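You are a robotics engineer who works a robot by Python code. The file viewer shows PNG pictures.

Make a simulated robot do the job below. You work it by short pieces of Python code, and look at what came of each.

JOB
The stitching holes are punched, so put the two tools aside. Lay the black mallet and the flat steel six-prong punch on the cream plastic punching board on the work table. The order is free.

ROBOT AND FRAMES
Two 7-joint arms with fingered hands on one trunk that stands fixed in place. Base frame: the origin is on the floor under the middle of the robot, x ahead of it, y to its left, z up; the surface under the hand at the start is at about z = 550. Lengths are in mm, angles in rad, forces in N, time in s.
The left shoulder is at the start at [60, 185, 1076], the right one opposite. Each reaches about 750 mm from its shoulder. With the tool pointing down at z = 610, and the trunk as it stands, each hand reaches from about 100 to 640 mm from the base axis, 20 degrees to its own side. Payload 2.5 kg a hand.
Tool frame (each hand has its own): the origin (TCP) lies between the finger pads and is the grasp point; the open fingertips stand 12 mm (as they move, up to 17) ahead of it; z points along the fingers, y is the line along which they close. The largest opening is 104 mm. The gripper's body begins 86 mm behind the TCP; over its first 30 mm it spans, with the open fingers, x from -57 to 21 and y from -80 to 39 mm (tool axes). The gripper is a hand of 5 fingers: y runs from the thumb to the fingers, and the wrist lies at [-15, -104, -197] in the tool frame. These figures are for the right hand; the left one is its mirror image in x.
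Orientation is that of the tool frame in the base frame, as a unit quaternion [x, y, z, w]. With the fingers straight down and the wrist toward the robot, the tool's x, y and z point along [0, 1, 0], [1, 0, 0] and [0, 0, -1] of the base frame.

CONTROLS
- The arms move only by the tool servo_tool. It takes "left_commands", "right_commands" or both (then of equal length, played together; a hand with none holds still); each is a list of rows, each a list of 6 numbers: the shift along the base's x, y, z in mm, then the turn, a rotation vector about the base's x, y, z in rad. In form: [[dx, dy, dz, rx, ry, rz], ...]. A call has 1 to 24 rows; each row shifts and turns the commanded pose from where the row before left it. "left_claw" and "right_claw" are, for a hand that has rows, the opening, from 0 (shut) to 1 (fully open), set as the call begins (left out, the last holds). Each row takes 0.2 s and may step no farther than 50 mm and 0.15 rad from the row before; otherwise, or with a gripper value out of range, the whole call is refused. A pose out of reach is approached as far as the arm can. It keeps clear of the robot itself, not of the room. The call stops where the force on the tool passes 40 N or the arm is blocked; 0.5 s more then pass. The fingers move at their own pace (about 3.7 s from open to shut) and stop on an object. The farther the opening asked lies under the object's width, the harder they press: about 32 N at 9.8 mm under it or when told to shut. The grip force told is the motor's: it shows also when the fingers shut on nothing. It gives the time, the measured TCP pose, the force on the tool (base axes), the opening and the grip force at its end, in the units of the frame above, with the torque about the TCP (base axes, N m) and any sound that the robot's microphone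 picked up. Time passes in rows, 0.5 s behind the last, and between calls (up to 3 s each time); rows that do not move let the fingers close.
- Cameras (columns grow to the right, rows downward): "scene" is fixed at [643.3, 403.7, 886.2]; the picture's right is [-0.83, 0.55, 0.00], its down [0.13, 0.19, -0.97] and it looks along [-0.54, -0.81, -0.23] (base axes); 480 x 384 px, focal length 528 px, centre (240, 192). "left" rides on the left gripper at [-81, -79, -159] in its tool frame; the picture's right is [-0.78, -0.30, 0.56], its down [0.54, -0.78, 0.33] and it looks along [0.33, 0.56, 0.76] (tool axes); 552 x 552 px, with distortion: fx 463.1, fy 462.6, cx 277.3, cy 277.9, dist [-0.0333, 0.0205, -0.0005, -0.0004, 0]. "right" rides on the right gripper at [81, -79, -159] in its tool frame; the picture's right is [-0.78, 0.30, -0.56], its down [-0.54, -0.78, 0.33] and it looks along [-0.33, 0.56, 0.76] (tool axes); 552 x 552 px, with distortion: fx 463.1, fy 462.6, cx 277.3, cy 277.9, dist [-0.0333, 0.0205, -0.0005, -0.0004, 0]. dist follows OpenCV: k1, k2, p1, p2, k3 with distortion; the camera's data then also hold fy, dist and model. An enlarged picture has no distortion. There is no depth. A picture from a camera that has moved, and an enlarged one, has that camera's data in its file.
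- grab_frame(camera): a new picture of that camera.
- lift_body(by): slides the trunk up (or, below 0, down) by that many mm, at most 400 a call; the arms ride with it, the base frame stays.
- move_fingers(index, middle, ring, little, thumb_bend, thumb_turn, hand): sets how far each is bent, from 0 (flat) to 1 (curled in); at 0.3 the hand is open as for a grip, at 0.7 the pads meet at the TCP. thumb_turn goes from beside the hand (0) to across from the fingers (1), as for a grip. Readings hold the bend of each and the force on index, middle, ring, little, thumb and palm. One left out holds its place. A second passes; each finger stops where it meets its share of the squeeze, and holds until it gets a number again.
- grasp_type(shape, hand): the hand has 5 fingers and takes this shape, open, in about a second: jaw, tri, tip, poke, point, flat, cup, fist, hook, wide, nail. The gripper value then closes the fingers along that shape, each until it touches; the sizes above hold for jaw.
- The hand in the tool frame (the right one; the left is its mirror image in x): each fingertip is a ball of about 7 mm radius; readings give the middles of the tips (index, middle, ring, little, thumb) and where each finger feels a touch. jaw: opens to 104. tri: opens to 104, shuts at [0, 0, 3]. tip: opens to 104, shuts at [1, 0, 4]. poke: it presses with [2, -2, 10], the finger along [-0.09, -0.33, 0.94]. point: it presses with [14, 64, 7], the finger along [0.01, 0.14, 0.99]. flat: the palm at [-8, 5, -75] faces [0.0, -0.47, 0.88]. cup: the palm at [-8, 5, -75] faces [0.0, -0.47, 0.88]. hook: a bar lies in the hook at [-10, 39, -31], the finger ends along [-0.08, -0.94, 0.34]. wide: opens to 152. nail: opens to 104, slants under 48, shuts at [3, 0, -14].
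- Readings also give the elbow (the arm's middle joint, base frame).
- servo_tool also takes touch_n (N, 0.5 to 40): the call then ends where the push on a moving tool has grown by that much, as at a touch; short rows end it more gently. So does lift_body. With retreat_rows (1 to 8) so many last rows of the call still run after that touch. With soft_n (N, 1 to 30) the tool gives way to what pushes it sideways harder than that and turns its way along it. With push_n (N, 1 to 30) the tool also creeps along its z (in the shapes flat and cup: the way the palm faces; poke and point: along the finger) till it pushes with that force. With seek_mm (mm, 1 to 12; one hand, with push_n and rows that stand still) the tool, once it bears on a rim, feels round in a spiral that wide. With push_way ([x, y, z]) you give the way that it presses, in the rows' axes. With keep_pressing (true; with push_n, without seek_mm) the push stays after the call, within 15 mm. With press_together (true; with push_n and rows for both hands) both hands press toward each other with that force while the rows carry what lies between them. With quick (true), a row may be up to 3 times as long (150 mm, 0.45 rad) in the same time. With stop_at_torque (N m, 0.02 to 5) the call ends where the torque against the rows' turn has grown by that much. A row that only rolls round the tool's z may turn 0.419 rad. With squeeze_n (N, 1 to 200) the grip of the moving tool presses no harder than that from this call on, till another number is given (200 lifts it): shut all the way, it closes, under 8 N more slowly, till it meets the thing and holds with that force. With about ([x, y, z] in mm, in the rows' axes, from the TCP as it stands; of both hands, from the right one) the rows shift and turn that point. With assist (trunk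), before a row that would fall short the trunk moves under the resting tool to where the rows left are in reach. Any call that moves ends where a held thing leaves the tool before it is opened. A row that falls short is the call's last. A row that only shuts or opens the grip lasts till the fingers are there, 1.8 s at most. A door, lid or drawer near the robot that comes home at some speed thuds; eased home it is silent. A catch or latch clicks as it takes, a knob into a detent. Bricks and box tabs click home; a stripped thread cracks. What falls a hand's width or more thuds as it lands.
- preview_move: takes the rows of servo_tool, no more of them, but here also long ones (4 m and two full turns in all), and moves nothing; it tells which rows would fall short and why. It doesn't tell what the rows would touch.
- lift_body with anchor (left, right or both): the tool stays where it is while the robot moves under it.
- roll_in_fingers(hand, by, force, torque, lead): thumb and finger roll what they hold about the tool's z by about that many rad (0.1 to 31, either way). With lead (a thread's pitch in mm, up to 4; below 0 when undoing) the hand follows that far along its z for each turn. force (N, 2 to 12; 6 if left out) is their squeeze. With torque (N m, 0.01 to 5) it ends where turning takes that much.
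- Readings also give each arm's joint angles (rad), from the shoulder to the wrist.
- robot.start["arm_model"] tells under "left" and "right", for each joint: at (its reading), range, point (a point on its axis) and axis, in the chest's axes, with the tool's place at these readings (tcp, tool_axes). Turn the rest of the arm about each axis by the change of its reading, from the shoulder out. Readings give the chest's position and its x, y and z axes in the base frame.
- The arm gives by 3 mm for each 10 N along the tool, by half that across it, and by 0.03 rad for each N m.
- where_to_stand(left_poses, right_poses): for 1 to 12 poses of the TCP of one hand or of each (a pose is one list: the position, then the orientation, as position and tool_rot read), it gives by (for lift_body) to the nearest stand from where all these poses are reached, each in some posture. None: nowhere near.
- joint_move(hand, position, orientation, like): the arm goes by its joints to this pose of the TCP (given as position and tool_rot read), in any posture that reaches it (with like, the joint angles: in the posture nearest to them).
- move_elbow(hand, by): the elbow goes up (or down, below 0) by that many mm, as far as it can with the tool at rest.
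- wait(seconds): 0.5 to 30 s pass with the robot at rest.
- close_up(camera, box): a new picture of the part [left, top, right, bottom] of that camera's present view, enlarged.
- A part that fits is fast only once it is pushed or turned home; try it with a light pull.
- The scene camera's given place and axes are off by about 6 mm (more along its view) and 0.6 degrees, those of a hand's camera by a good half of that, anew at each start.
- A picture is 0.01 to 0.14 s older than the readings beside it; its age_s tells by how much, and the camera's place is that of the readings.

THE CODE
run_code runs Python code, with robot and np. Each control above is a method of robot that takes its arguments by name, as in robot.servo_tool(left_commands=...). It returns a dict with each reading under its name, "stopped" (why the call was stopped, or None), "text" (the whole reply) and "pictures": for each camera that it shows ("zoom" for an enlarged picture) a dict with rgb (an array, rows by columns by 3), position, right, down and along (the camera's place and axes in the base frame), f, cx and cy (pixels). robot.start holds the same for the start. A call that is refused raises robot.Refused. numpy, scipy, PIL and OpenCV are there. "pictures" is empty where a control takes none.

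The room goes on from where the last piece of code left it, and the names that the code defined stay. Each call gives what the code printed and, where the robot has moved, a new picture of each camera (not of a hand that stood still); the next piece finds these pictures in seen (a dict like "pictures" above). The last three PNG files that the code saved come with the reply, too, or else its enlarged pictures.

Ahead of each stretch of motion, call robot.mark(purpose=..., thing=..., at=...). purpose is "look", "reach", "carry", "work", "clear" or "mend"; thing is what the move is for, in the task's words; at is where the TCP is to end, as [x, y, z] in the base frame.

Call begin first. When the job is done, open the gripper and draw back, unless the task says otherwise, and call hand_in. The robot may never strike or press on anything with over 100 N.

Request:
begin()

```text
The code runs in /workdir/runs/start0.
clock: 0.0
left_position: [321.3, -38.5, 800.6]
left_tool_rot: [0.706, 0.708, 0.0, -0.001]
left_contact_force: [-0.4, -0.8, 0.2]
left_wrist_torque: [-0.05, -0.03, 0.01]
left_finger_gap: 103.3
left_grip_force: 0.0
left_shape: jaw
left_bend: [0.3, 0.3, 0.3, 0.3, 0.3, 0.97]
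left_finger forces: [0.1, 0.0, 0.0, 0.0, 0.1, 0.1]
left_fingertips: [[-6.1, 57.9, 3.1], [10.1, 58.8, 4.0], [27.8, 60.2, 0.1], [43.6, 58.0, -18.5], [-0.5, -58.5, 2.7]]
left_joint angles: [0.202, -0.12, -0.951, 2.22, -0.471, -1.998, 0.679]
left_elbow: [127.0, 137.3, 817.7]
right_position: [286.3, -444.4, 835.1]
right_tool_rot: [0.707, 0.707, 0.001, -0.001]
right_contact_force: [0.4, 0.1, -0.4]
right_wrist_torque: [0.02, -0.02, -0.01]
right_finger_gap: 103.7
right_grip_force: 0.0
right_shape: jaw
right_bend: [0.3, 0.3, 0.3, 0.3, 0.3, 0.97]
right_finger forces: [0.1, 0.0, 0.0, 0.0, 0.0, 0.0]
right_fingertips: [[5.8, 57.6, 2.9], [-11.3, 58.8, 3.8], [-27.9, 59.3, 0.0], [-42.9, 57.1, -18.8], [0.8, -58.9, 2.2]]
right_joint angles: [-0.595, 0.761, 1.052, 2.079, 1.222, -1.443, -0.22]
right_elbow: [-32.1, -384.8, 918.2]
trunk travel left (down, up): [-631.0, 219.0]
chest position: [1.8, -2.6, 1077.2]
chest axes: [[1.0, 0.0002, -0.0015], [-0.0002, 1.0, 0.0023], [0.0015, -0.0023, 1.0]]
at 0 s; pictures: scene, right, left
```

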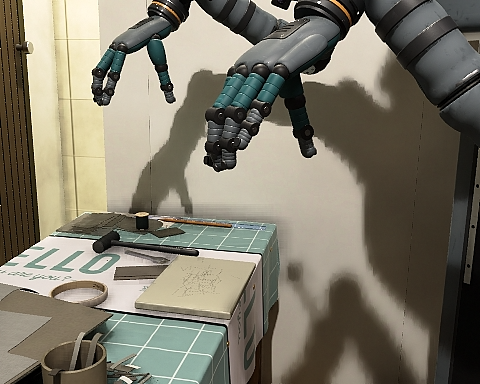

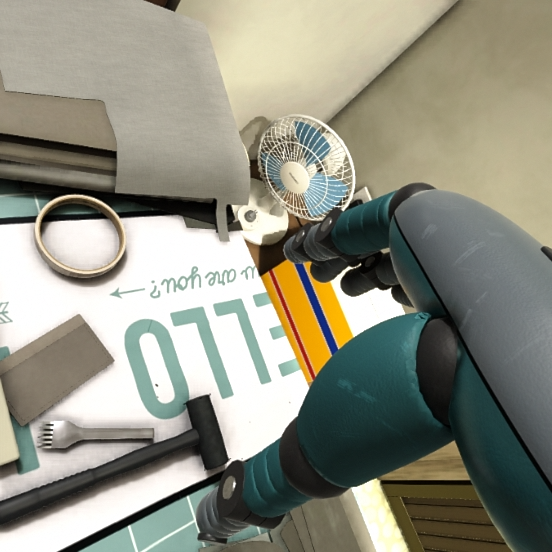

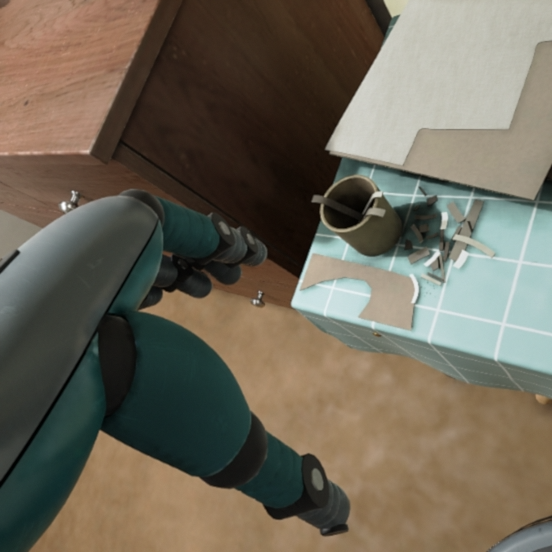

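```python
from PIL import Image
S=robot.start
print(S.keys())
for k,p in S['pictures'].items():
    print(k,{a:(b if a!='rgb' else b.shape) for a,b in p.items()})
print(S['arm_model'])
z1=robot.close_up(camera='scene',box=[70,190,290,340])
z2=robot.close_up(camera='right',box=[0,300,250,550])
z3=robot.close_up(camera='scene',box=[85,210,205,300])
for z in (z1,z2,z3):
    print(z['text']); print({a:(b if a!='rgb' else b.shape) for a,b in z['pictures']['zoom'].items()})
```

```text
dict_keys(['stopped', 'text', 'clock', 'left_position', 'left_tool_rot', 'left_contact_force', 'left_wrist_torque', 'left_finger_gap', 'left_grip_force', 'left_shape', 'left_bend', 'left_finger forces', 'left_fingertips', 'left_joint angles', 'left_elbow', 'right_position', 'right_tool_rot', 'right_contact_force', 'right_wrist_torque', 'right_finger_gap', 'right_grip_force', 'right_shape', 'right_bend', 'right_finger forces', 'right_fingertips', 'right_joint angles', 'right_elbow', 'trunk travel left (down, up)', 'chest position', 'chest axes', 'pictures', 'arm_model'])
scene {'position': array([643.3, 403.7, 886.2]), 'right': array([-0.8329,  0.5535,  0.    ]), 'down': array([ 0.1263,  0.1901, -0.9736]), 'along': array([-0.5389, -0.8109, -0.2282]), 'f': 527.5, 'cx': 240.0, 'cy': 192.0, 'age_s': 0.052, 'rgb': (384, 480, 3)}
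right {'position': array([ 209.5, -361.5,  992.9]), 'right': array([ 0.295 , -0.776 ,  0.5575]), 'down': array([-0.7773, -0.5343, -0.3322]), 'along': array([ 0.5557, -0.3353, -0.7608]), 'f': 463.1, 'cx': 277.3, 'cy': 277.9, 'fy': 462.6, 'dist': array([-0.0333,  0.0205, -0.0005, -0.0004,  0.    ]), 'model': 'radial', 'age_s': 0.045, 'rgb': (552, 552, 3)}
left {'position': array([ 243.1, -119.8,  959.7]), 'right': array([-0.2957, -0.7773, -0.5553]), 'down': array([-0.7782,  0.5331, -0.3321]), 'along': array([ 0.5542,  0.334 , -0.7625]), 'f': 463.1, 'cx': 277.3, 'cy': 277.9, 'fy': 462.6, 'dist': array([-0.0333,  0.0205, -0.0005, -0.0004,  0.    ]), 'model': 'radial', 'age_s': 0.025, 'rgb': (552, 552, 3)}
{'left': {'at': [0.20228, -0.12095, -0.95068, 2.22023, -0.47106, -1.9977, 0.67823], 'range': [[-1.15192, 2.96706], [-0.40143, 2.56563], [-2.56563, 2.56563], [0.03491, 2.51327], [-2.86234, 2.86234], [-2.00713, 2.00713], [-3.00197, 3.00197]], 'point': [[58.4, 127.3, -0.3], [58.4, 187.5, -0.4], [74.7, 177.6, -79.1], [123.7, 138.2, -258.5], [159.3, 80.1, -209.4], [214.1, -18.6, -77.7], [247.3, -18.6, -121.6]], 'axis': [[0.0, -1.0, 0.0023], [0.9793, 0.0005, 0.2023], [-0.2009, 0.1229, 0.9719], [-0.8112, -0.5771, -0.0947], [-0.316, 0.5687, -0.7594], [-0.4996, -0.7802, -0.3764], [-0.6034, 0.0016, 0.7975]], 'slides': [False, False, False, False, False, False, False], 'tcp': [318.9, -34.0, -274.7], 'tool_axes': [[-0.001, 1.0, -0.0027], [1.0, 0.001, 0.002], [0.002, -0.0027, -1.0]]}, 'right': {'at': [-0.59586, 0.76079, 1.05261, 2.07816, 1.22191, -1.44321, -0.21939], 'range': [[-1.15192, 2.96706], [-0.40143, 2.56563], [-2.56563, 2.56563], [0.03491, 2.51327], [-2.86234, 2.86234], [-2.00713, 2.00713], [-3.00197, 3.00197]], 'point': [[58.4, -122.3, 0.3], [58.4, -182.5, 0.5], [25.6, -238.4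, -48.0], [-36.2, -381.6, -156.7], [33.3, -417.2, -125.6], [180.5, -454.3, -41.8], [213.6, -454.5, -85.6]], 'axis': [[0.0, -1.0, 0.0023], [-0.8285, 0.0013, 0.56], [-0.4056, -0.6909, -0.5985], [-0.5285, -0.3569, 0.7702], [0.8489, -0.2139, 0.4834], [-0.1734, -0.9766, -0.1276], [0.6033, -0.0029, -0.7975]], 'slides': [False, False, False, False, False, False, False], 'tcp': [285.3, -440.0, -238.9], 'tool_axes': [[-0.0001, 1.0, -0.0038], [1.0, 0.0002, 0.0018], [0.0018, -0.0038, -1.0]]}}
2.18 times; it has an f, cx and cy of its own
{'position': array([643.3, 403.7, 886.2]), 'right': array([-0.8329,  0.5535,  0.    ]), 'down': array([ 0.1263,  0.1901, -0.9736]), 'along': array([-0.5389, -0.8109, -0.2282]), 'f': 1150.9, 'cx': 370.9, 'cy': 32.7, 'age_s': 0.052, 'rgb': (384, 480, 3)}
2.17 times; it has an f, cx and cy of its own
{'position': array([ 209.5, -361.5,  992.9]), 'right': array([ 0.295 , -0.776 ,  0.5575]), 'down': array([-0.7773, -0.5343, -0.3322]), 'along': array([ 0.5557, -0.3353, -0.7608]), 'f': 1005.9, 'cx': 610.6, 'cy': -48.2, 'age_s': 0.045, 'rgb': (552, 552, 3)}
4.00 times; it has an f, cx and cy of its own
{'position': array([643.3, 403.7, 886.2]), 'right': array([-0.8329,  0.5535,  0.    ]), 'down': array([ 0.1263,  0.1901, -0.9736]), 'along': array([-0.5389, -0.8109, -0.2282]), 'f': 2110.1, 'cx': 620.0, 'cy': -60.0, 'age_s': 0.052, 'rgb': (384, 480, 3)}
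at 0 s; pictures: 002_zoom.png, 003_zoom.png, 004_zoom.png
```

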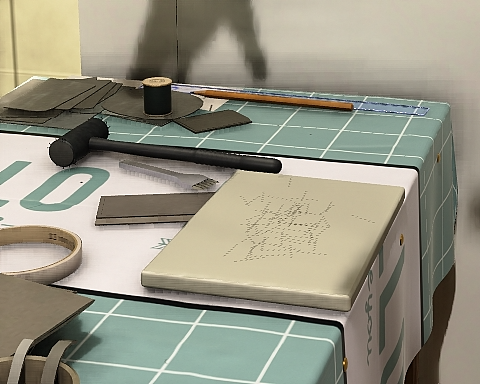

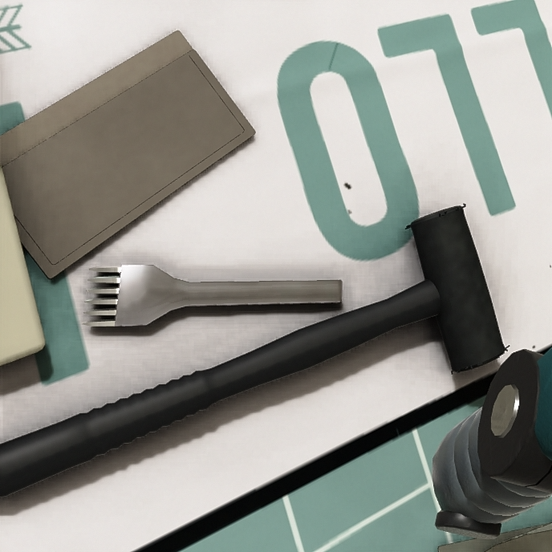

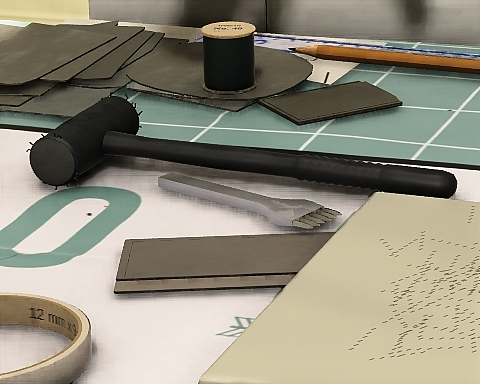

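```python
import cv2
from scipy.spatial.transform import Rotation as Rot
np.set_printoptions(precision=1,suppress=True)
def ray(p,u,v):
    fx=p['f'];fy=p.get('fy',fx)
    if 'dist' in p:
        K=np.array([[fx,0,p['cx']],[0,fy,p['cy']],[0,0,1]])
        x,y=cv2.undistortPoints(np.array([[[u,v]]],float),K,np.array(p['dist'],float))[0,0]
    else:
        x=(u-p['cx'])/fx;y=(v-p['cy'])/fy
    d=np.array(p['right'])*x+np.array(p['down'])*y+np.array(p['along'])
    return np.array(p['position'],float),d/np.linalg.norm(d)
def onz(p,u,v,z):
    o,d=ray(p,u,v);return o+d*(z-o[2])/d[2]
def tri(*obs):
    A=np.zeros((3,3));b=np.zeros(3);rs=[]
    for p,u,v in obs:
        o,d=ray(p,u,v);M=np.eye(3)-np.outer(d,d);A+=M;b+=M@o;rs.append((o,M))
    X=np.linalg.solve(A,b)
    return X,np.array([np.linalg.norm(M@(X-o)) for o,M in rs])
def proj(p,X):
    X=np.atleast_2d(np.array(X,float))-p['position']
    c=np.stack([X@p['right'],X@p['down'],X@p['along']],1)
    fx=p['f'];fy=p.get('fy',fx)
    K=np.array([[fx,0,p['cx']],[0,fy,p['cy']],[0,0,1]])
    d=np.array(p.get('dist',np.zeros(5)),float)
    return cv2.projectPoints(c,np.zeros(3),np.zeros(3),K,d)[0][:,0]
Z1,Z2,Z3=[z['pictures']['zoom'] for z in (z1,z2,z3)]
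def big(p,name,s=2):
    Image.fromarray(p['rgb']).resize((p['rgb'].shape[1]*s,p['rgb'].shape[0]*s),Image.LANCZOS).save(name)
print('leather corner A',tri((Z2,178,31),(Z3,114,291)))
print('leather corner B',tri((Z2,255,132),(Z3,125,239)))
print('punch end',tri((Z2,341,281),(Z3,159,178)))
print('speck',tri((Z2,347,186),(Z3,90,214)))
print('board corner',tri((Z2,44,347),(Z3,373,193)))
print('mallet face',tri((Z2,437,216),(Z3,52,160)))
big(Z1,'a.png');big(Z2,'b.png');big(Z3,'c.png')
```

```text
leather corner A (array([ 368.8, -380.7,  550.2]), array([0.8, 0.8]))
leather corner B (array([ 345.5, -429.8,  551.8]), array([0.8, 0.8]))
punch end (array([ 305.7, -492. ,  553.4]), array([0.4, 0.4]))
speck (array([ 344.4, -477.6,  548.1]), array([0.5, 0.5]))
board corner (array([ 240.4, -400.7,  560.7]), array([0.8, 0.8]))
mallet face (array([ 347.1, -517.6,  562.7]), array([0.7, 0.7]))
at 0 s; pictures: a.png, b.png, c.png
```

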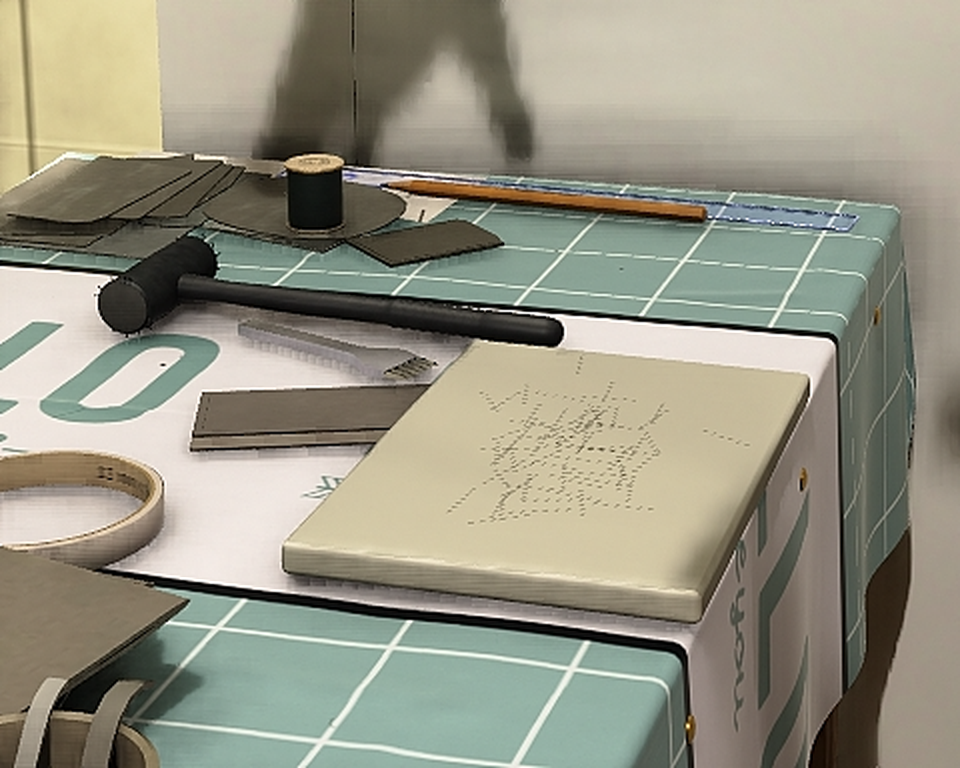

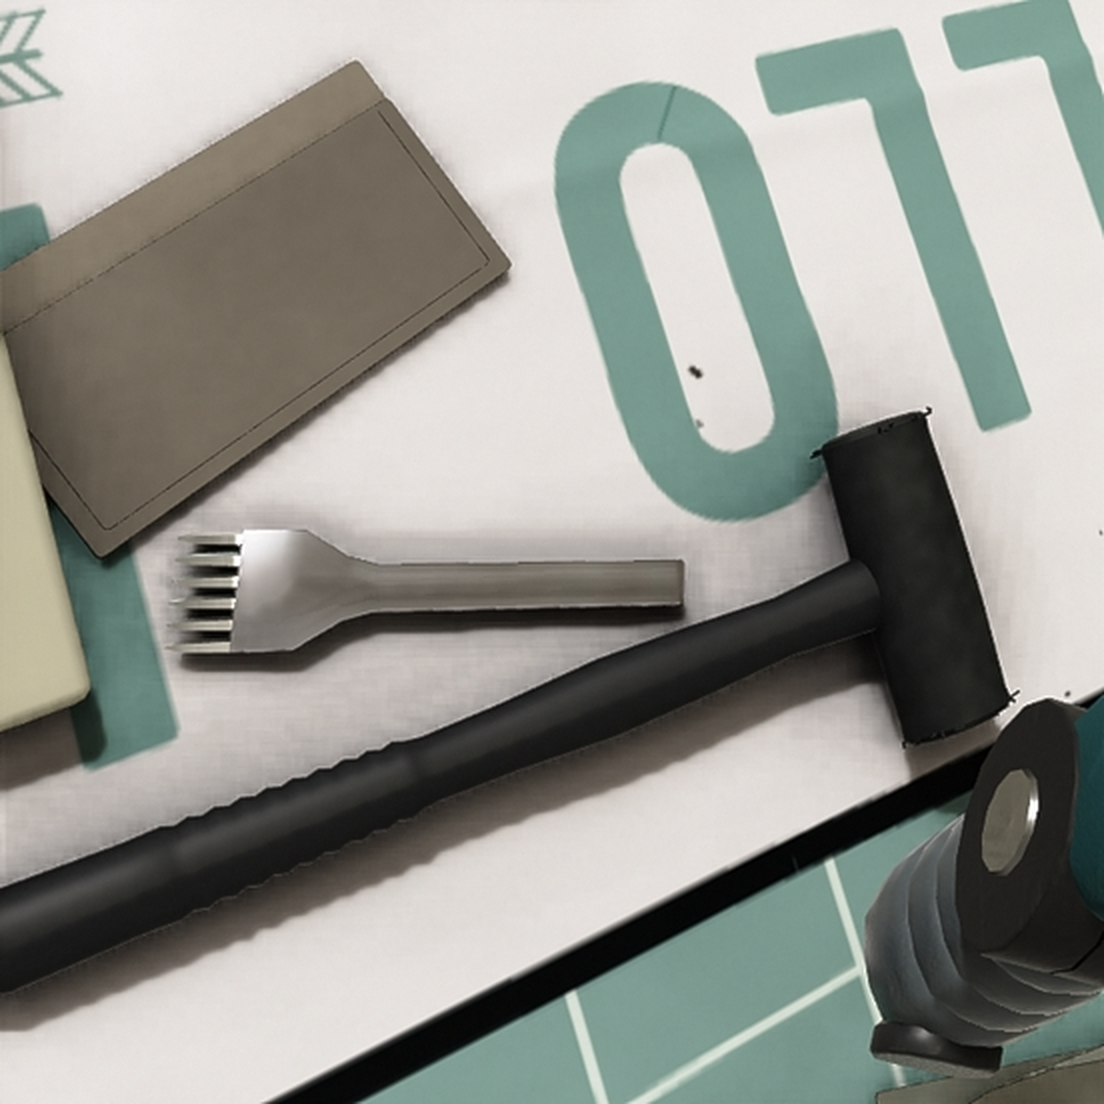

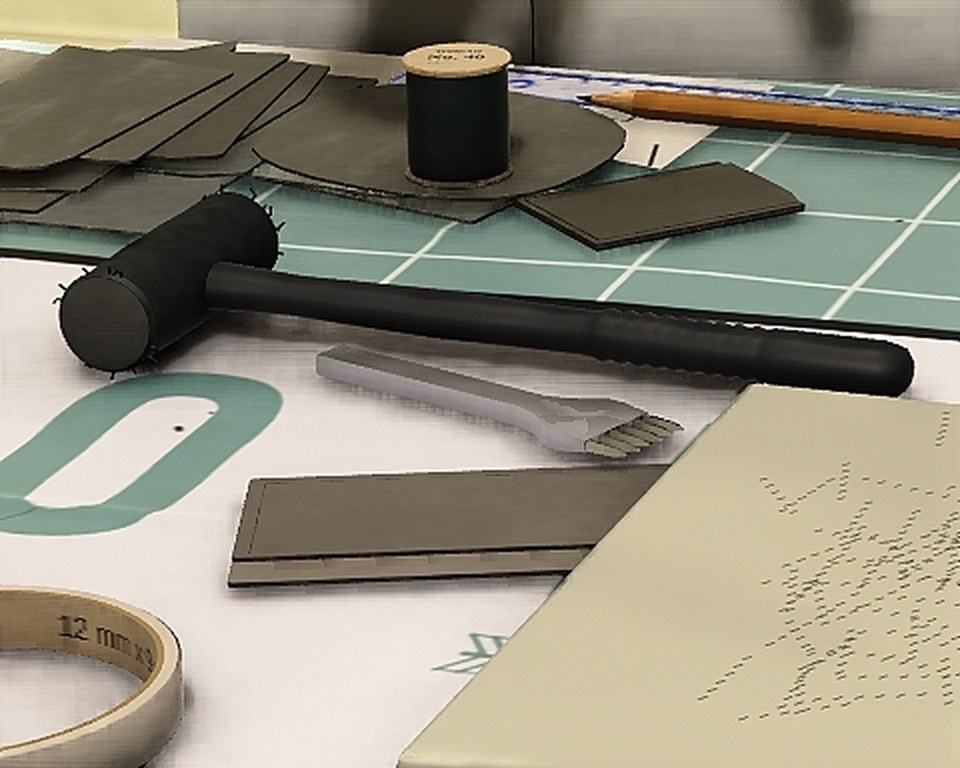

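```python
def top(p,z,x0=100,x1=480,y0=-640,y1=-120,s=2.0,name=None,pts=[],grid=50):
    # rows: x downwards decreasing, columns: y decreasing to right
    xs=np.arange(x1,x0,-1/s);ys=np.arange(y1,y0,-1/s)
    X,Y=np.meshgrid(xs,ys,indexing='ij')
    P=np.stack([X.ravel(),Y.ravel(),np.full(X.size,z)],1)
    Q=P-p['position'];c=np.stack([Q@p['right'],Q@p['down'],Q@p['along']],1)
    x=c[:,0]/c[:,2];y=c[:,1]/c[:,2]
    if 'dist' in p:
        k1,k2,p1,p2,k3=p['dist'];r2=x*x+y*y;g=1+k1*r2+k2*r2*r2
        x,y=x*g+2*p1*x*y+p2*(r2+2*x*x),y*g+p1*(r2+2*y*y)+2*p2*x*y
    u=(x*p['f']+p['cx']).reshape(X.shape).astype(np.float32);v=(y*p.get('fy',p['f'])+p['cy']).reshape(X.shape).astype(np.float32)
    im=cv2.remap(p['rgb'],u,v,cv2.INTER_CUBIC).copy()
    for gx in range(int(np.ceil(x0/grid)*grid),int(x1),grid):
        r=int((x1-gx)*s);cv2.line(im,(0,r),(im.shape[1],r),(255,0,0),1);cv2.putText(im,str(gx),(2,r-2),0,0.45,(255,0,0),1)
    for gy in range(int(np.ceil(y0/grid)*grid),int(y1),grid):
        c_=int((y1-gy)*s);cv2.line(im,(c_,0),(c_,im.shape[0]),(255,0,0),1);cv2.putText(im,str(gy),(c_+2,12),0,0.45,(255,0,0),1)
    for q in pts:
        cv2.circle(im,(int((y1-q[1])*s),int((x1-q[0])*s)),4,(0,0,255),-1)
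    if name: Image.fromarray(im).save(name)
    return im
top(S['pictures']['right'],555,name='a.png');top(Z1,561,name='b.png')
B=[onz(Z1,u/2,v/2,561) for u,v in [(474,340),(810,376),(700,594),(281,543)]]
print(B,[np.linalg.norm(B[i]-B[i-1]) for i in range(4)])
print('bottoms',onz(Z1,282/2,570/2,549),onz(Z1,700/2,624/2,549))
print('handle end',onz(Z3,912/2,368/2,558))
for u,v,z in [(875,435,563),(960,720,563),(865,598,563),(640,680,562),(420,770,560),(180,865,559),(0,940,558)]:
    print(onz(Z2,u/2,v/2,z))
print('punch')
for u,v,z in [(683,561,555),(682,604,555),(370,564,555),(370,610,555),(243,531,552),(231,652,552),(178,538,551),(166,648,551)]:
    print(onz(Z2,u/2,v/2,z))
```

```text
[array([ 240.1, -401.5,  561. ]), array([ 149. , -291.6,  561. ]), array([ 287.2, -155.8,  561. ]), array([ 381.8, -263.2,  561. ])] [np.float64(197.98877995145457), np.float64(142.71534297035674), np.float64(193.74182815090603), np.float64(143.14350640228784)]
bottoms [ 380. -268.  549.] [ 285.3 -158.8  549. ]
handle end [ 200.7 -397.5  558. ]
[ 345.9 -517.6  563. ]
[ 299.2 -562.   563. ]
[ 313.3 -530.2  563. ]
[ 279.5 -491.7  562. ]
[ 249.3 -460.1  560. ]
[ 220.8 -429.4  559. ]
[ 201.4 -409.3  558. ]
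punch
[ 305.3 -491.5  555. ]
[ 297.4 -495.2  555. ]
[ 279.1 -433.7  555. ]
[ 271.6 -438.   555. ]
[ 275.5 -409.9  552. ]
[ 255.7 -419.4  552. ]
[ 269.8 -400.3  551. ]
[ 252.1 -408.8  551. ]
at 0 s; pictures: a.png, b.png
```

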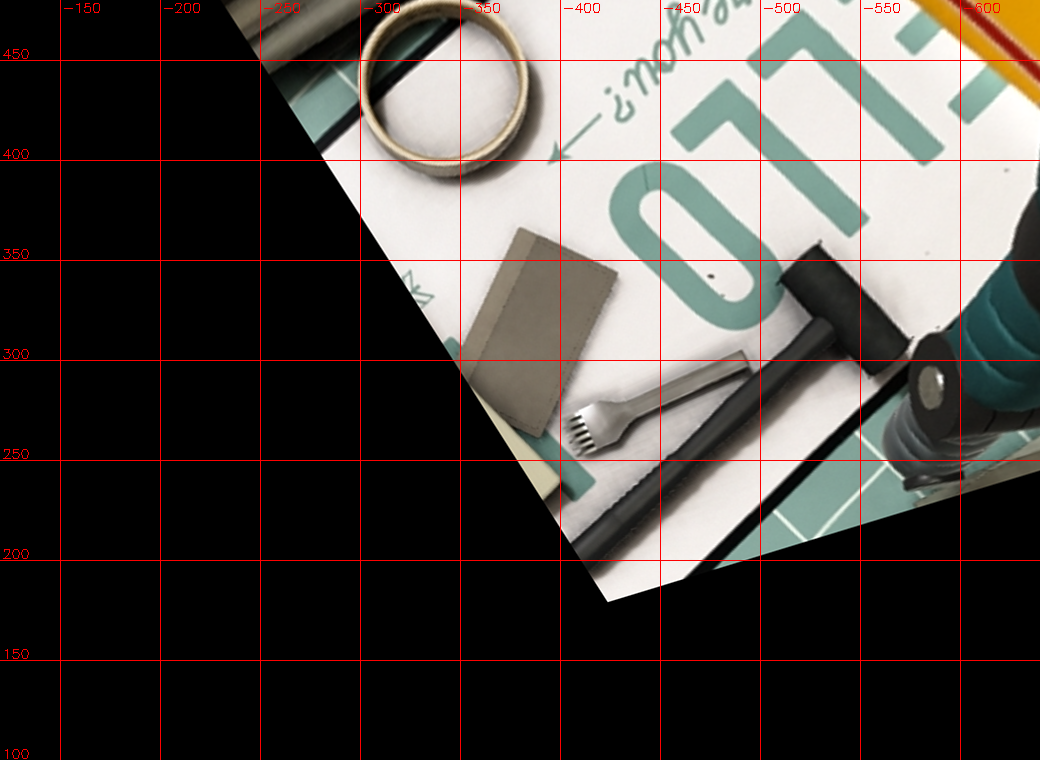

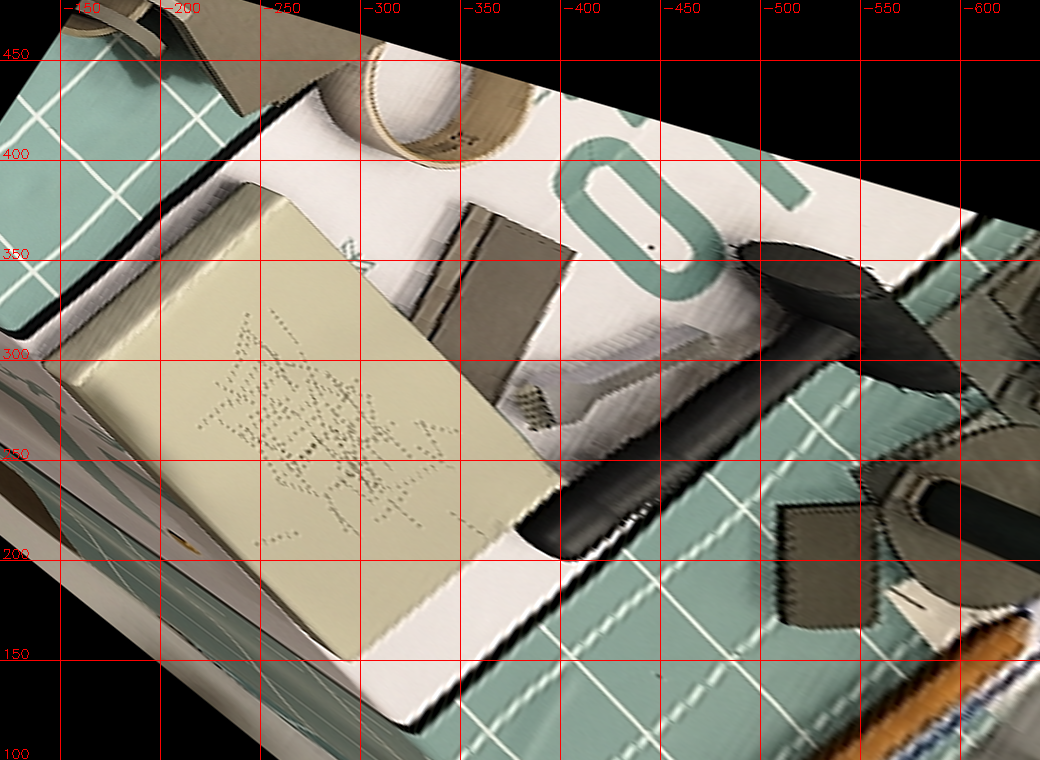

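```python
R0=Rot.from_matrix(np.array([[0,1,0],[1,0,0],[0,0,-1]]).T)
def Ryaw(d): return Rot.from_euler('z',d,degrees=True)*R0
def pose(p,d): return list(map(float,p))+list(map(float,Ryaw(d).as_quat()))
poses=[pose([299,-515,561],43),pose([299,-515,640],43),pose([245,-275,573],-18),pose([245,-275,640],-18),pose([278,-441,540],24.5),pose([278,-441,630],24.5),pose([310,-273,552],-18),pose([310,-273,680],-18)]
print(robot.where_to_stand(right_poses=poses)['text'])
L=S['pictures']['left'];SC=S['pictures']['scene'];RT=S['pictures']['right']
print('cup rim',tri((L,350,203),(SC,75,356)))
print('table corner',onz(L,291,305,549))
z4=robot.close_up(camera='right',box=[130,380,240,490]);Z4=z4['pictures']['zoom']
z5=robot.close_up(camera='scene',box=[88,220,178,292]);Z5=z5['pictures']['zoom']
z6=robot.close_up(camera='scene',box=[128,235,268,335]);Z6=z6['pictures']['zoom']
big(Z4,'a.png');big(Z5,'b.png');big(Z6,'c.png')
```

```text
by: None
cup rim (array([520.1, -66.3, 614.8]), array([2.1, 2.1]))
table corner [500.2  56.2 549. ]
at 0 s; pictures: scene, a.png, b.png, c.png
```

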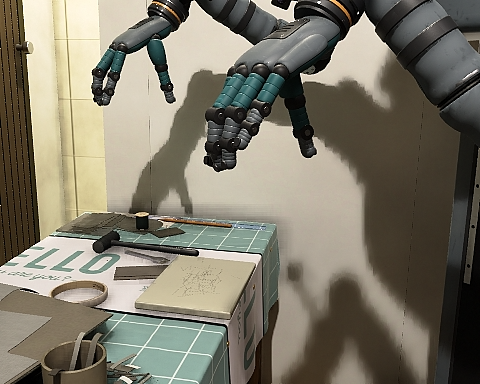

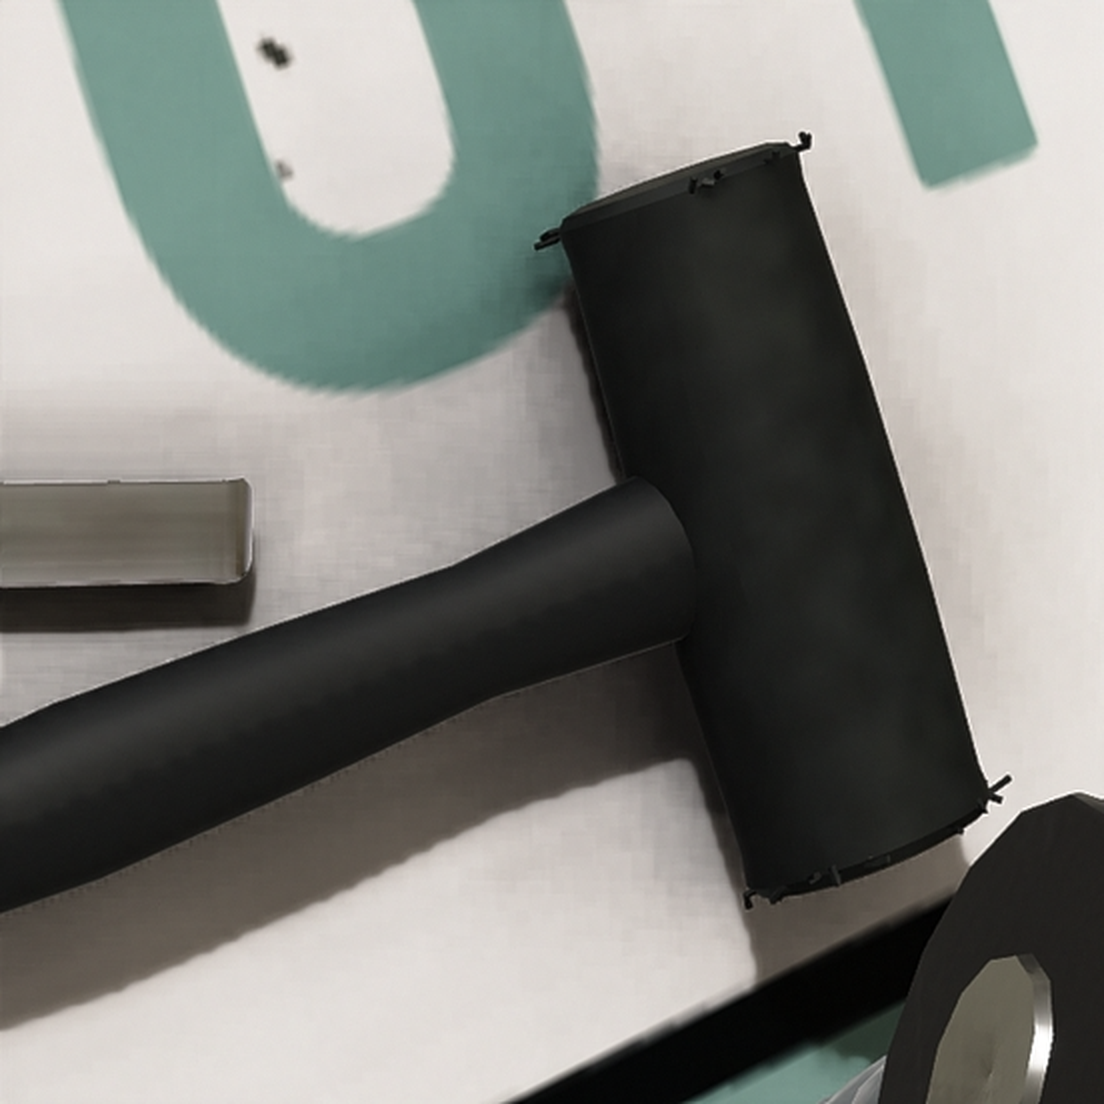

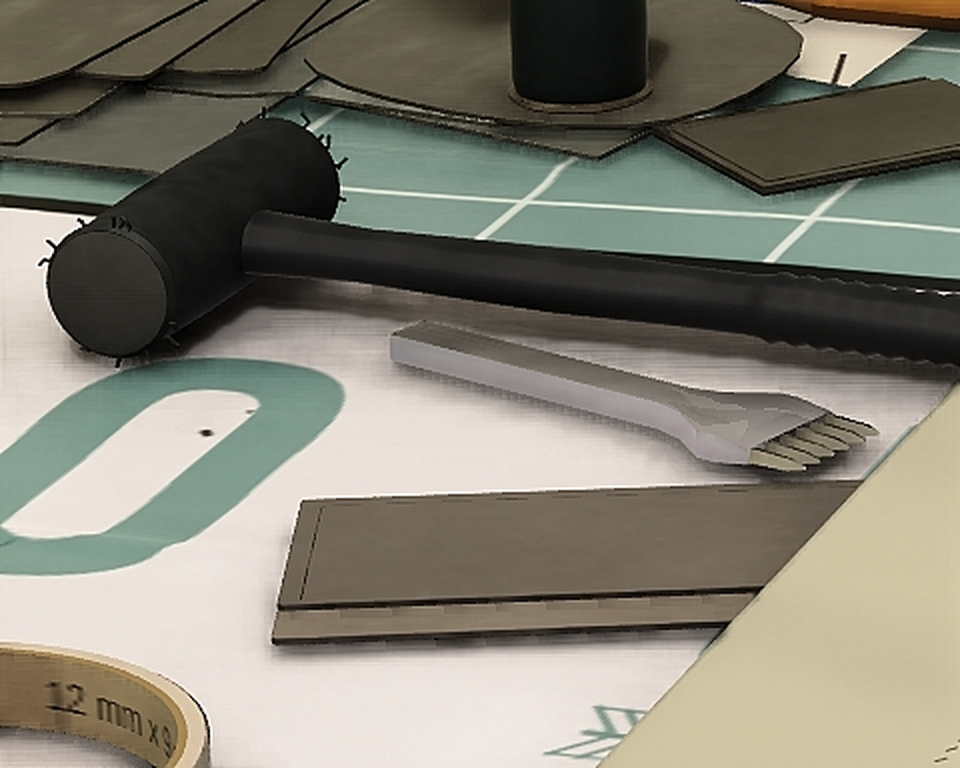

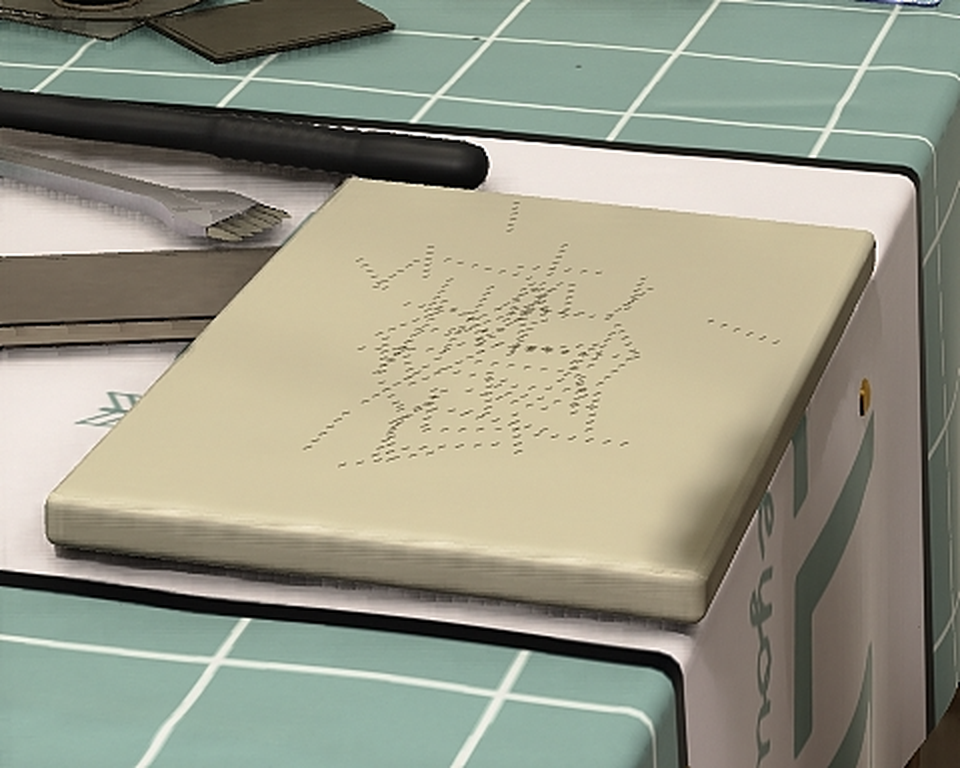

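```python
for p in poses:
    print(np.array(p[:3]),robot.where_to_stand(right_poses=[p])['text'])
from scipy.optimize import least_squares
AM=S['arm_model']['right']
q0=np.array(AM['at']);rng=np.array(AM['range']);PT=np.array(AM['point']);AX=np.array(AM['axis']);AX/=np.linalg.norm(AX,axis=1)[:,None]
CH=np.array(S['chest position']);CA=np.array(S['chest axes']).T
def fk(q,dz=0):
    Rm=np.eye(3);t=np.zeros(3);pts=[]
    for i in range(7):
        pts.append(Rm@PT[i]+t)
        Ri=Rot.from_rotvec(AX[i]*(q[i]-q0[i])).as_matrix()
        t=t+Rm@(PT[i]-Ri@PT[i]);Rm=Rm@Ri
    f=lambda x:CA@x+CH+[0,0,dz]
    return f(Rm@np.array(AM['tcp'])+t),CA@Rm@np.array(AM['tool_axes']).T,[f(x) for x in pts]
def ik(p,R,dz=0,qs=None):
    qs=q0 if qs is None else qs
    def res(q):
        a,b,_=fk(q,dz)
        return np.r_[a-p,300*(Rot.from_matrix(b)*R.inv()).as_rotvec(),0.5*(q-qs)]
    r=least_squares(res,np.clip(qs,rng[:,0]+1e-3,rng[:,1]-1e-3),bounds=(rng[:,0],rng[:,1]))
    return r.x,np.linalg.norm(r.fun[:6])
np.set_printoptions(precision=2,suppress=True)
for dz in (0,-60,-100,-140):
    print(dz)
    for p in poses:
        q,e=ik(np.array(p[:3]),Rot.from_quat(p[3:]),dz)
        print('  ',np.array(p[:3]),q,round(e,1),fk(q,dz)[2][3].round())
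```

```text
[ 299. -515.  561.] by: -300.0
[ 299. -515.  640.] by: -200.0
[ 245. -275.  573.] by: 0.0
[ 245. -275.  640.] by: 0.0
[ 278. -441.  540.] by: -100.0
[ 278. -441.  630.] by: 0.0
[ 310. -273.  552.] by: 0.0
[ 310. -273.  680.] by: 0.0
0
   [ 299. -515.  561.] [ 0.4   0.81  0.49  0.15  1.14 -1.26 -2.15] 18.4 [ 146. -387.  919.]
   [ 299. -515.  640.] [ 0.12  0.82  0.57  0.7   1.23 -1.49 -1.8 ] 0.0 [  99. -390.  905.]
   [ 245. -275.  573.] [-0.56 -0.26  0.49  1.96  0.29 -0.73 -0.36] 0.0 [ -66. -126.  845.]
   [ 245. -275.  640.] [-0.65 -0.2   0.44  2.25  0.23 -0.95 -0.19] 0.0 [ -86. -141.  854.]
   [ 278. -441.  540.] [-0.16  0.49  0.62  1.    1.23 -1.09 -1.55] 0.0 [  38. -321.  844.]
   [ 278. -441.  630.] [-0.39  0.57  0.66  1.44  1.28 -1.19 -1.2 ] 0.0 [  -9. -341.  867.]
   [ 310. -273.  552.] [-0.34 -0.2   0.46  1.76  0.13 -0.74 -0.26] 0.0 [ -11. -140.  820.]
   [ 310. -273.  680.] [-0.44  0.03  0.3   2.27  0.09 -1.21  0.1 ] 0.0 [ -38. -198.  825.]
-60
   [ 299. -515.  561.] [ 0.21  0.81  0.57  0.54  1.17 -1.45 -1.9 ] 0.0 [ 114. -389.  847.]
   [ 299. -515.  640.] [-0.05  0.89  0.61  0.98  1.37 -1.56 -1.58] 0.0 [  69. -402.  855.]
   [ 245. -275.  573.] [-0.64 -0.21  0.44  2.22  0.23 -0.92 -0.2 ] 0.0 [ -84. -138.  793.]
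   [ 245. -275.  640.] [-0.69 -0.08  0.42  2.48  0.22 -1.16 -0.02] 0.0 [ -96. -170.  797.]
   [ 278. -441.  540.] [-0.33  0.54  0.63  1.32  1.26 -1.15 -1.3 ] 0.0 [   3. -333.  798.]
   [ 278. -441.  630.] [-0.48  0.64  0.75  1.64  1.32 -1.27 -1.03] 0.0 [ -24. -356.  825.]
   [ 310. -273.  552.] [-0.41 -0.12  0.37  2.02  0.09 -0.95 -0.08] 0.0 [ -31. -159.  764.]
   [ 310. -273.  680.] [-0.4   0.21  0.28  2.46  0.16 -1.47  0.26] 0.0 [ -25. -246.  767.]
-100
   [ 299. -515.  561.] [ 0.05  0.84  0.58  0.82  1.29 -1.52 -1.71] 0.0 [  86. -393.  806.]
   [ 299. -515.  640.] [-0.12  0.94  0.66  1.1   1.44 -1.61 -1.47] 0.0 [  58. -411.  828.]
   [ 245. -275.  573.] [-0.67 -0.14  0.43  2.38  0.22 -1.06 -0.1 ] 0.0 [ -93. -155.  756.]
   [ 245. -275.  640.] [-0.33 -0.4   0.74  2.51  0.27 -1.45 -0.48] 23.1 [ -9. -92. 732.]
   [ 278. -441.  540.] [-0.41  0.58  0.67  1.48  1.28 -1.2  -1.17] 0.0 [ -12. -343.  770.]
   [ 278. -441.  630.] [-0.53  0.68  0.82  1.74  1.36 -1.34 -0.93] 0.0 [ -28. -367.  797.]
   [ 310. -273.  552.] [-0.44 -0.04  0.32  2.18  0.08 -1.1   0.03] 0.0 [ -37. -180.  725.]
   [ 310. -273.  680.] [ 0.07 -0.4   0.66  2.51 -0.08 -1.73 -0.51] 9.9 [ 93. -91. 726.]
-140
   [ 299. -515.  561.] [-0.05  0.89  0.62  0.99  1.37 -1.56 -1.58] 0.0 [  69. -402.  775.]
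   [ 299. -515.  640.] [-0.19  1.01  0.71  1.19  1.51 -1.65 -1.37] 0.0 [  51. -421.  804.]
   [ 245. -275.  573.] [-0.63 -0.16  0.48  2.51  0.24 -1.24 -0.12] 1.9 [ -83. -151.  710.]
   [ 245. -275.  640.] [ 0.03 -0.4   0.96  2.51  0.18 -1.77 -0.67] 50.0 [ 80. -95. 683.]
   [ 278. -441.  540.] [-0.47  0.62  0.73  1.61  1.31 -1.26 -1.05] 0.0 [ -22. -354.  742.]
   [ 278. -441.  630.] [-0.55  0.73  0.91  1.81  1.4  -1.42 -0.84] 0.0 [ -29. -377.  769.]
   [ 310. -273.  552.] [-0.44  0.06  0.29  2.31  0.1  -1.26  0.13] 0.0 [ -37. -207.  685.]
   [ 310. -273.  680.] [ 0.35 -0.4   0.72  2.51 -0.26 -1.93 -0.66] 25.0 [160. -92. 704.]
at 0 s; pictures: scene
```

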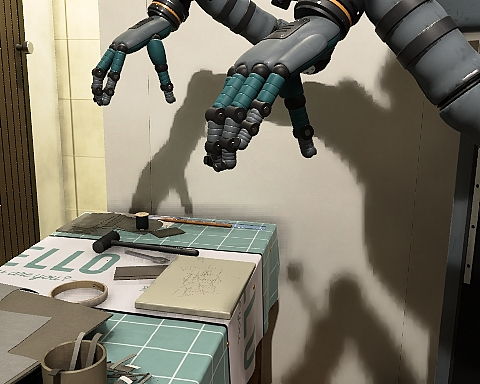

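```python
def longrows(p,R,wps):
    rows=[];p=np.array(p,float)
    for q,Q in wps:
        q=np.array(q,float);rows.append(list(map(float,np.r_[q-p,(Q*R.inv()).as_rotvec()])));p,R=q,Q
    return rows
P0=np.array(S['right_position']);RR0=Rot.from_quat(S['right_tool_rot'])
for dz in (60,80,100):
    w=[([299,-515,630],43),([299,-515,557],43),([295,-500,620],40),([245,-275,610],-18),([245,-275,572],-18),([245,-275,620],-18),([278,-441,620],24.5),([278,-441,538],24.5),([278,-441,610],24.5),([310,-273,610],-18),([310,-273,550],-18),([320,-300,660],-18)]
    r=robot.preview_move(right_commands=longrows(P0,RR0,[(np.array(p)+[0,0,dz],Ryaw(d)) for p,d in w]))
    print(dz,r['text'])
```

```text
60 every row is in reach
right fingertips at the last pose, as now bent (base frame): [[378.0, -311.0, 717.0], [373.0, -327.0, 716.0], [368.0, -344.0, 720.0], [361.0, -357.0, 739.0], [264.0, -280.0, 718.0]]
80 every row is in reach
right fingertips at the last pose, as now bent (base frame): [[378.0, -311.0, 737.0], [373.0, -327.0, 736.0], [368.0, -344.0, 740.0], [361.0, -357.0, 759.0], [264.0, -280.0, 738.0]]
100 right hand would fall short: row 6 (row 6: joint 4 at its end (1 is at the shoulder); short by 12.0 mm and 0.0 rad; another posture of the arm reaches the last pose; with assist the robot looks for a place from which the rows are in reach)
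right fingertips at the last pose, as now bent (base frame): [[378.0, -311.0, 757.0], [373.0, -327.0, 756.0], [368.0, -344.0, 760.0], [361.0, -357.0, 779.0], [264.0, -280.0, 758.0]]
at 0 s; pictures: scene
```

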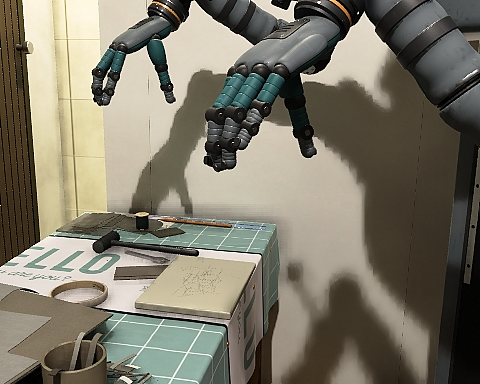

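```python
from scipy.interpolate import PchipInterpolator
last=S
def st(r,full=False):
    global last
    last=r
    if full: print(r['text']);return
    print('t',r['clock'],'stopped',r['stopped'])
    for k in r:
        if k.startswith('right_') or 'sound' in k: print('  ',k,r[k])
def cur(): return np.array(last['right_position'],float),Rot.from_quat(last['right_tool_rot'])
def path(wps,n):
    """smooth rows through waypoints [(pos,Rot)], eased at both ends"""
    p,R=cur()
    V=[np.r_[p,0,0,0]]+[np.r_[np.array(q,float),(Q*R.inv()).as_rotvec()] for q,Q in wps]
    V=np.array(V);D=np.diff(V,axis=0)
    s=np.r_[0,np.cumsum(np.hypot(np.linalg.norm(D[:,:3],axis=1),200*np.linalg.norm(D[:,3:],axis=1))+1e-6)]
    f=PchipInterpolator(s,V)
    t=np.linspace(0,1,n+1);e=0.25*t+0.75*(1-np.cos(np.pi*t))/2
    W=f(e*s[-1]);rows=[]
    for a,b in zip(W[:-1],W[1:]):
        rows.append(list(map(float,np.r_[b[:3]-a[:3],(Rot.from_rotvec(b[3:])*Rot.from_rotvec(a[3:]).inv()).as_rotvec()])))
    A=np.array(rows);assert np.linalg.norm(A[:,:3],axis=1).max()<50 and np.linalg.norm(A[:,3:],axis=1).max()<0.15
    return rows
robot.mark(purpose='reach',thing='black mallet',at=[299,-515,562])
st(robot.lift_body(by=-70))
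F1=robot.grab_frame(camera='right')['pictures']['right'];st1=last
st(robot.grasp_type(shape='tri',hand='right'))
r=robot.servo_tool(right_commands=path([([299,-515,615],Ryaw(43))],11),right_claw=0.36)
st(r,True)
F2=r['pictures']['right'];st2=r
```

```text
t 1.4 stopped None
   right_position [287.5, -444.2, 765.2]
   right_tool_rot [0.707, 0.707, 0.001, -0.001]
   right_contact_force [0.5, -0.4, -0.1]
   right_wrist_torque [0.01, 0.0, -0.03]
   right_finger_gap 103.7
   right_grip_force 0.1
   right_shape jaw
   right_bend [0.3, 0.3, 0.3, 0.3, 0.3, 0.97]
   right_finger forces [0.0, 0.1, 0.1, 0.0, 0.0, 0.0]
   right_fingertips [[5.8, 57.6, 2.9], [-11.3, 58.8, 3.8], [-27.9, 59.3, 0.0], [-42.9, 57.1, -18.8], [0.8, -58.9, 2.2]]
   right_joint angles [-0.597, 0.763, 1.052, 2.075, 1.223, -1.443, -0.22]
   right_elbow [-37.2, -382.1, 851.4]
t 2.3 stopped None
   right_position [287.9, -443.9, 764.8]
   right_tool_rot [0.707, 0.707, 0.001, -0.001]
   right_contact_force [-0.3, 1.3, 0.1]
   right_wrist_torque [0.0, 0.0, -0.02]
   right_finger_gap 102.2
   right_grip_force 0.1
   right_shape tri
   right_bend [0.31, 0.3, 0.94, 0.93, 0.3, 0.97]
   right_finger forces [0.0, 0.0, 0.1, 0.0, 0.0, 0.1]
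   right_fingertips [[7.9, 58.8, 3.2], [-9.5, 58.5, 3.8], [-25.4, -7.2, -53.6], [-36.3, -9.3, -56.2], [-0.2, -60.1, 1.6]]
   right_joint angles [-0.597, 0.763, 1.052, 2.075, 1.223, -1.442, -0.22]
   right_elbow [-35.7, -385.9, 850.6]
clock: 5.5
left_position: [321.6, -38.6, 731.8]
left_tool_rot: [0.706, 0.708, 0.001, -0.002]
left_contact_force: [0.1, 0.3, 0.3]
left_wrist_torque: [0.0, 0.01, 0.01]
left_finger_gap: 103.3
left_grip_force: 0.1
left_shape: jaw
left_bend: [0.3, 0.3, 0.3, 0.3, 0.3, 0.97]
left_finger forces: [0.0, 0.1, 0.0, 0.1, 0.0, 0.1]
left_fingertips: [[-6.1, 57.9, 3.1], [10.1, 58.8, 4.0], [27.8, 60.2, 0.1], [43.6, 58.0, -18.5], [-0.5, -58.5, 2.7]]
left_joint angles: [0.202, -0.122, -0.951, 2.22, -0.473, -2.0, 0.677]
left_elbow: [124.3, 139.0, 746.2]
right_position: [297.8, -514.1, 615.5]
right_tool_rot: [0.401, 0.916, 0.0, 0.002]
right_contact_force: [0.2, 0.4, 0.0]
right_wrist_torque: [0.0, 0.01, 0.03]
right_finger_gap: 38.1
right_grip_force: 0.1
right_shape: tri
right_bend: [0.55, 0.56, 0.95, 0.96, 0.55, 1.0]
right_finger forces: [0.1, 0.1, 0.0, 0.1, 0.0, 0.0]
right_fingertips: [[9.1, 26.5, 3.8], [-8.3, 25.5, 4.2], [-24.4, -7.2, -54.8], [-37.6, -8.3, -61.3], [-0.7, -27.4, 2.6]]
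right_joint angles: [-0.143, 0.955, 0.48, 0.976, 1.56, -1.428, -1.588]
right_elbow: [55.9, -408.9, 857.2]
right joints allow a turn about the tool's z of: [4.189, -0.524]
trunk travel left (down, up): [-561.0, 289.0]
chest position: [1.5, -2.0, 1007.3]
chest axes: [[1.0, 0.0, -0.0018], [0.0, 1.0, 0.0028], [0.0018, -0.0028, 1.0]]
Traceback (most recent call last):
  File "code7", line 31, in <module>
    F2=r['pictures']['right'];st2=r
       ~~~~~~~~~~~~~^^^^^^^^^
KeyError: 'right'
at 5 s; pictures: scene, right, left
```

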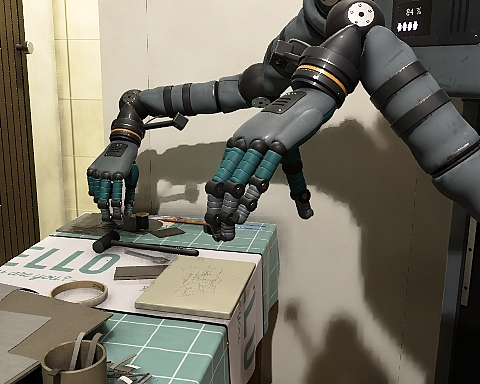

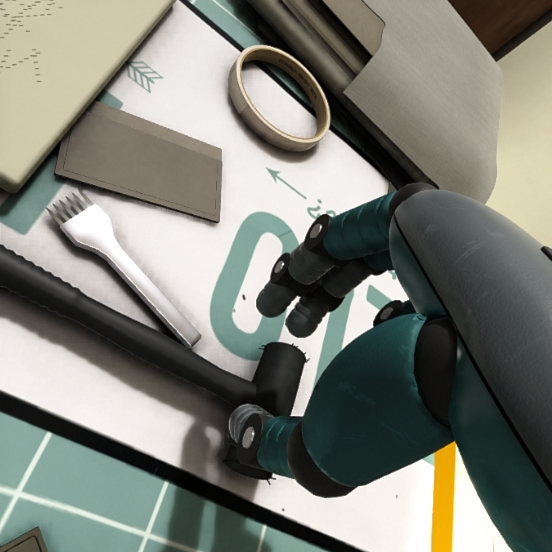

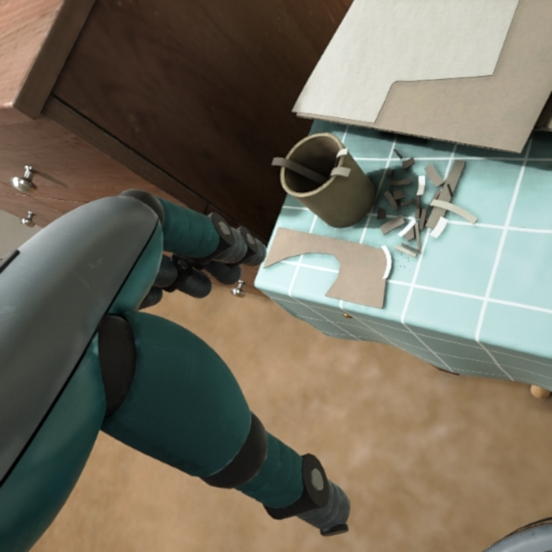

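```python
F2=seen['right'];st2=last
Z7=robot.close_up(camera='right',box=[150,260,330,440])['pictures']['zoom']
Z8=robot.close_up(camera='right',box=[0,0,276,276])['pictures']['zoom']
Z9=robot.close_up(camera='scene',box=[75,185,175,265])['pictures']['zoom']
big(Z7,'a.png');big(Z8,'b.png');big(Z9,'c.png')
print({a:b for a,b in F2.items() if a!='rgb'})
```

```text
{'position': array([ 184.1, -506.8,  774. ]), 'right': array([ 0.74, -0.37,  0.56]), 'down': array([-0.21, -0.92, -0.33]), 'along': array([ 0.64,  0.13, -0.76]), 'f': 463.1, 'cx': 277.3, 'cy': 277.9, 'fy': 462.6, 'dist': array([-0.03,  0.02, -0.  , -0.  ,  0.  ]), 'model': 'radial', 'age_s': 0.04}
at 5 s; pictures: a.png, b.png, c.png
```

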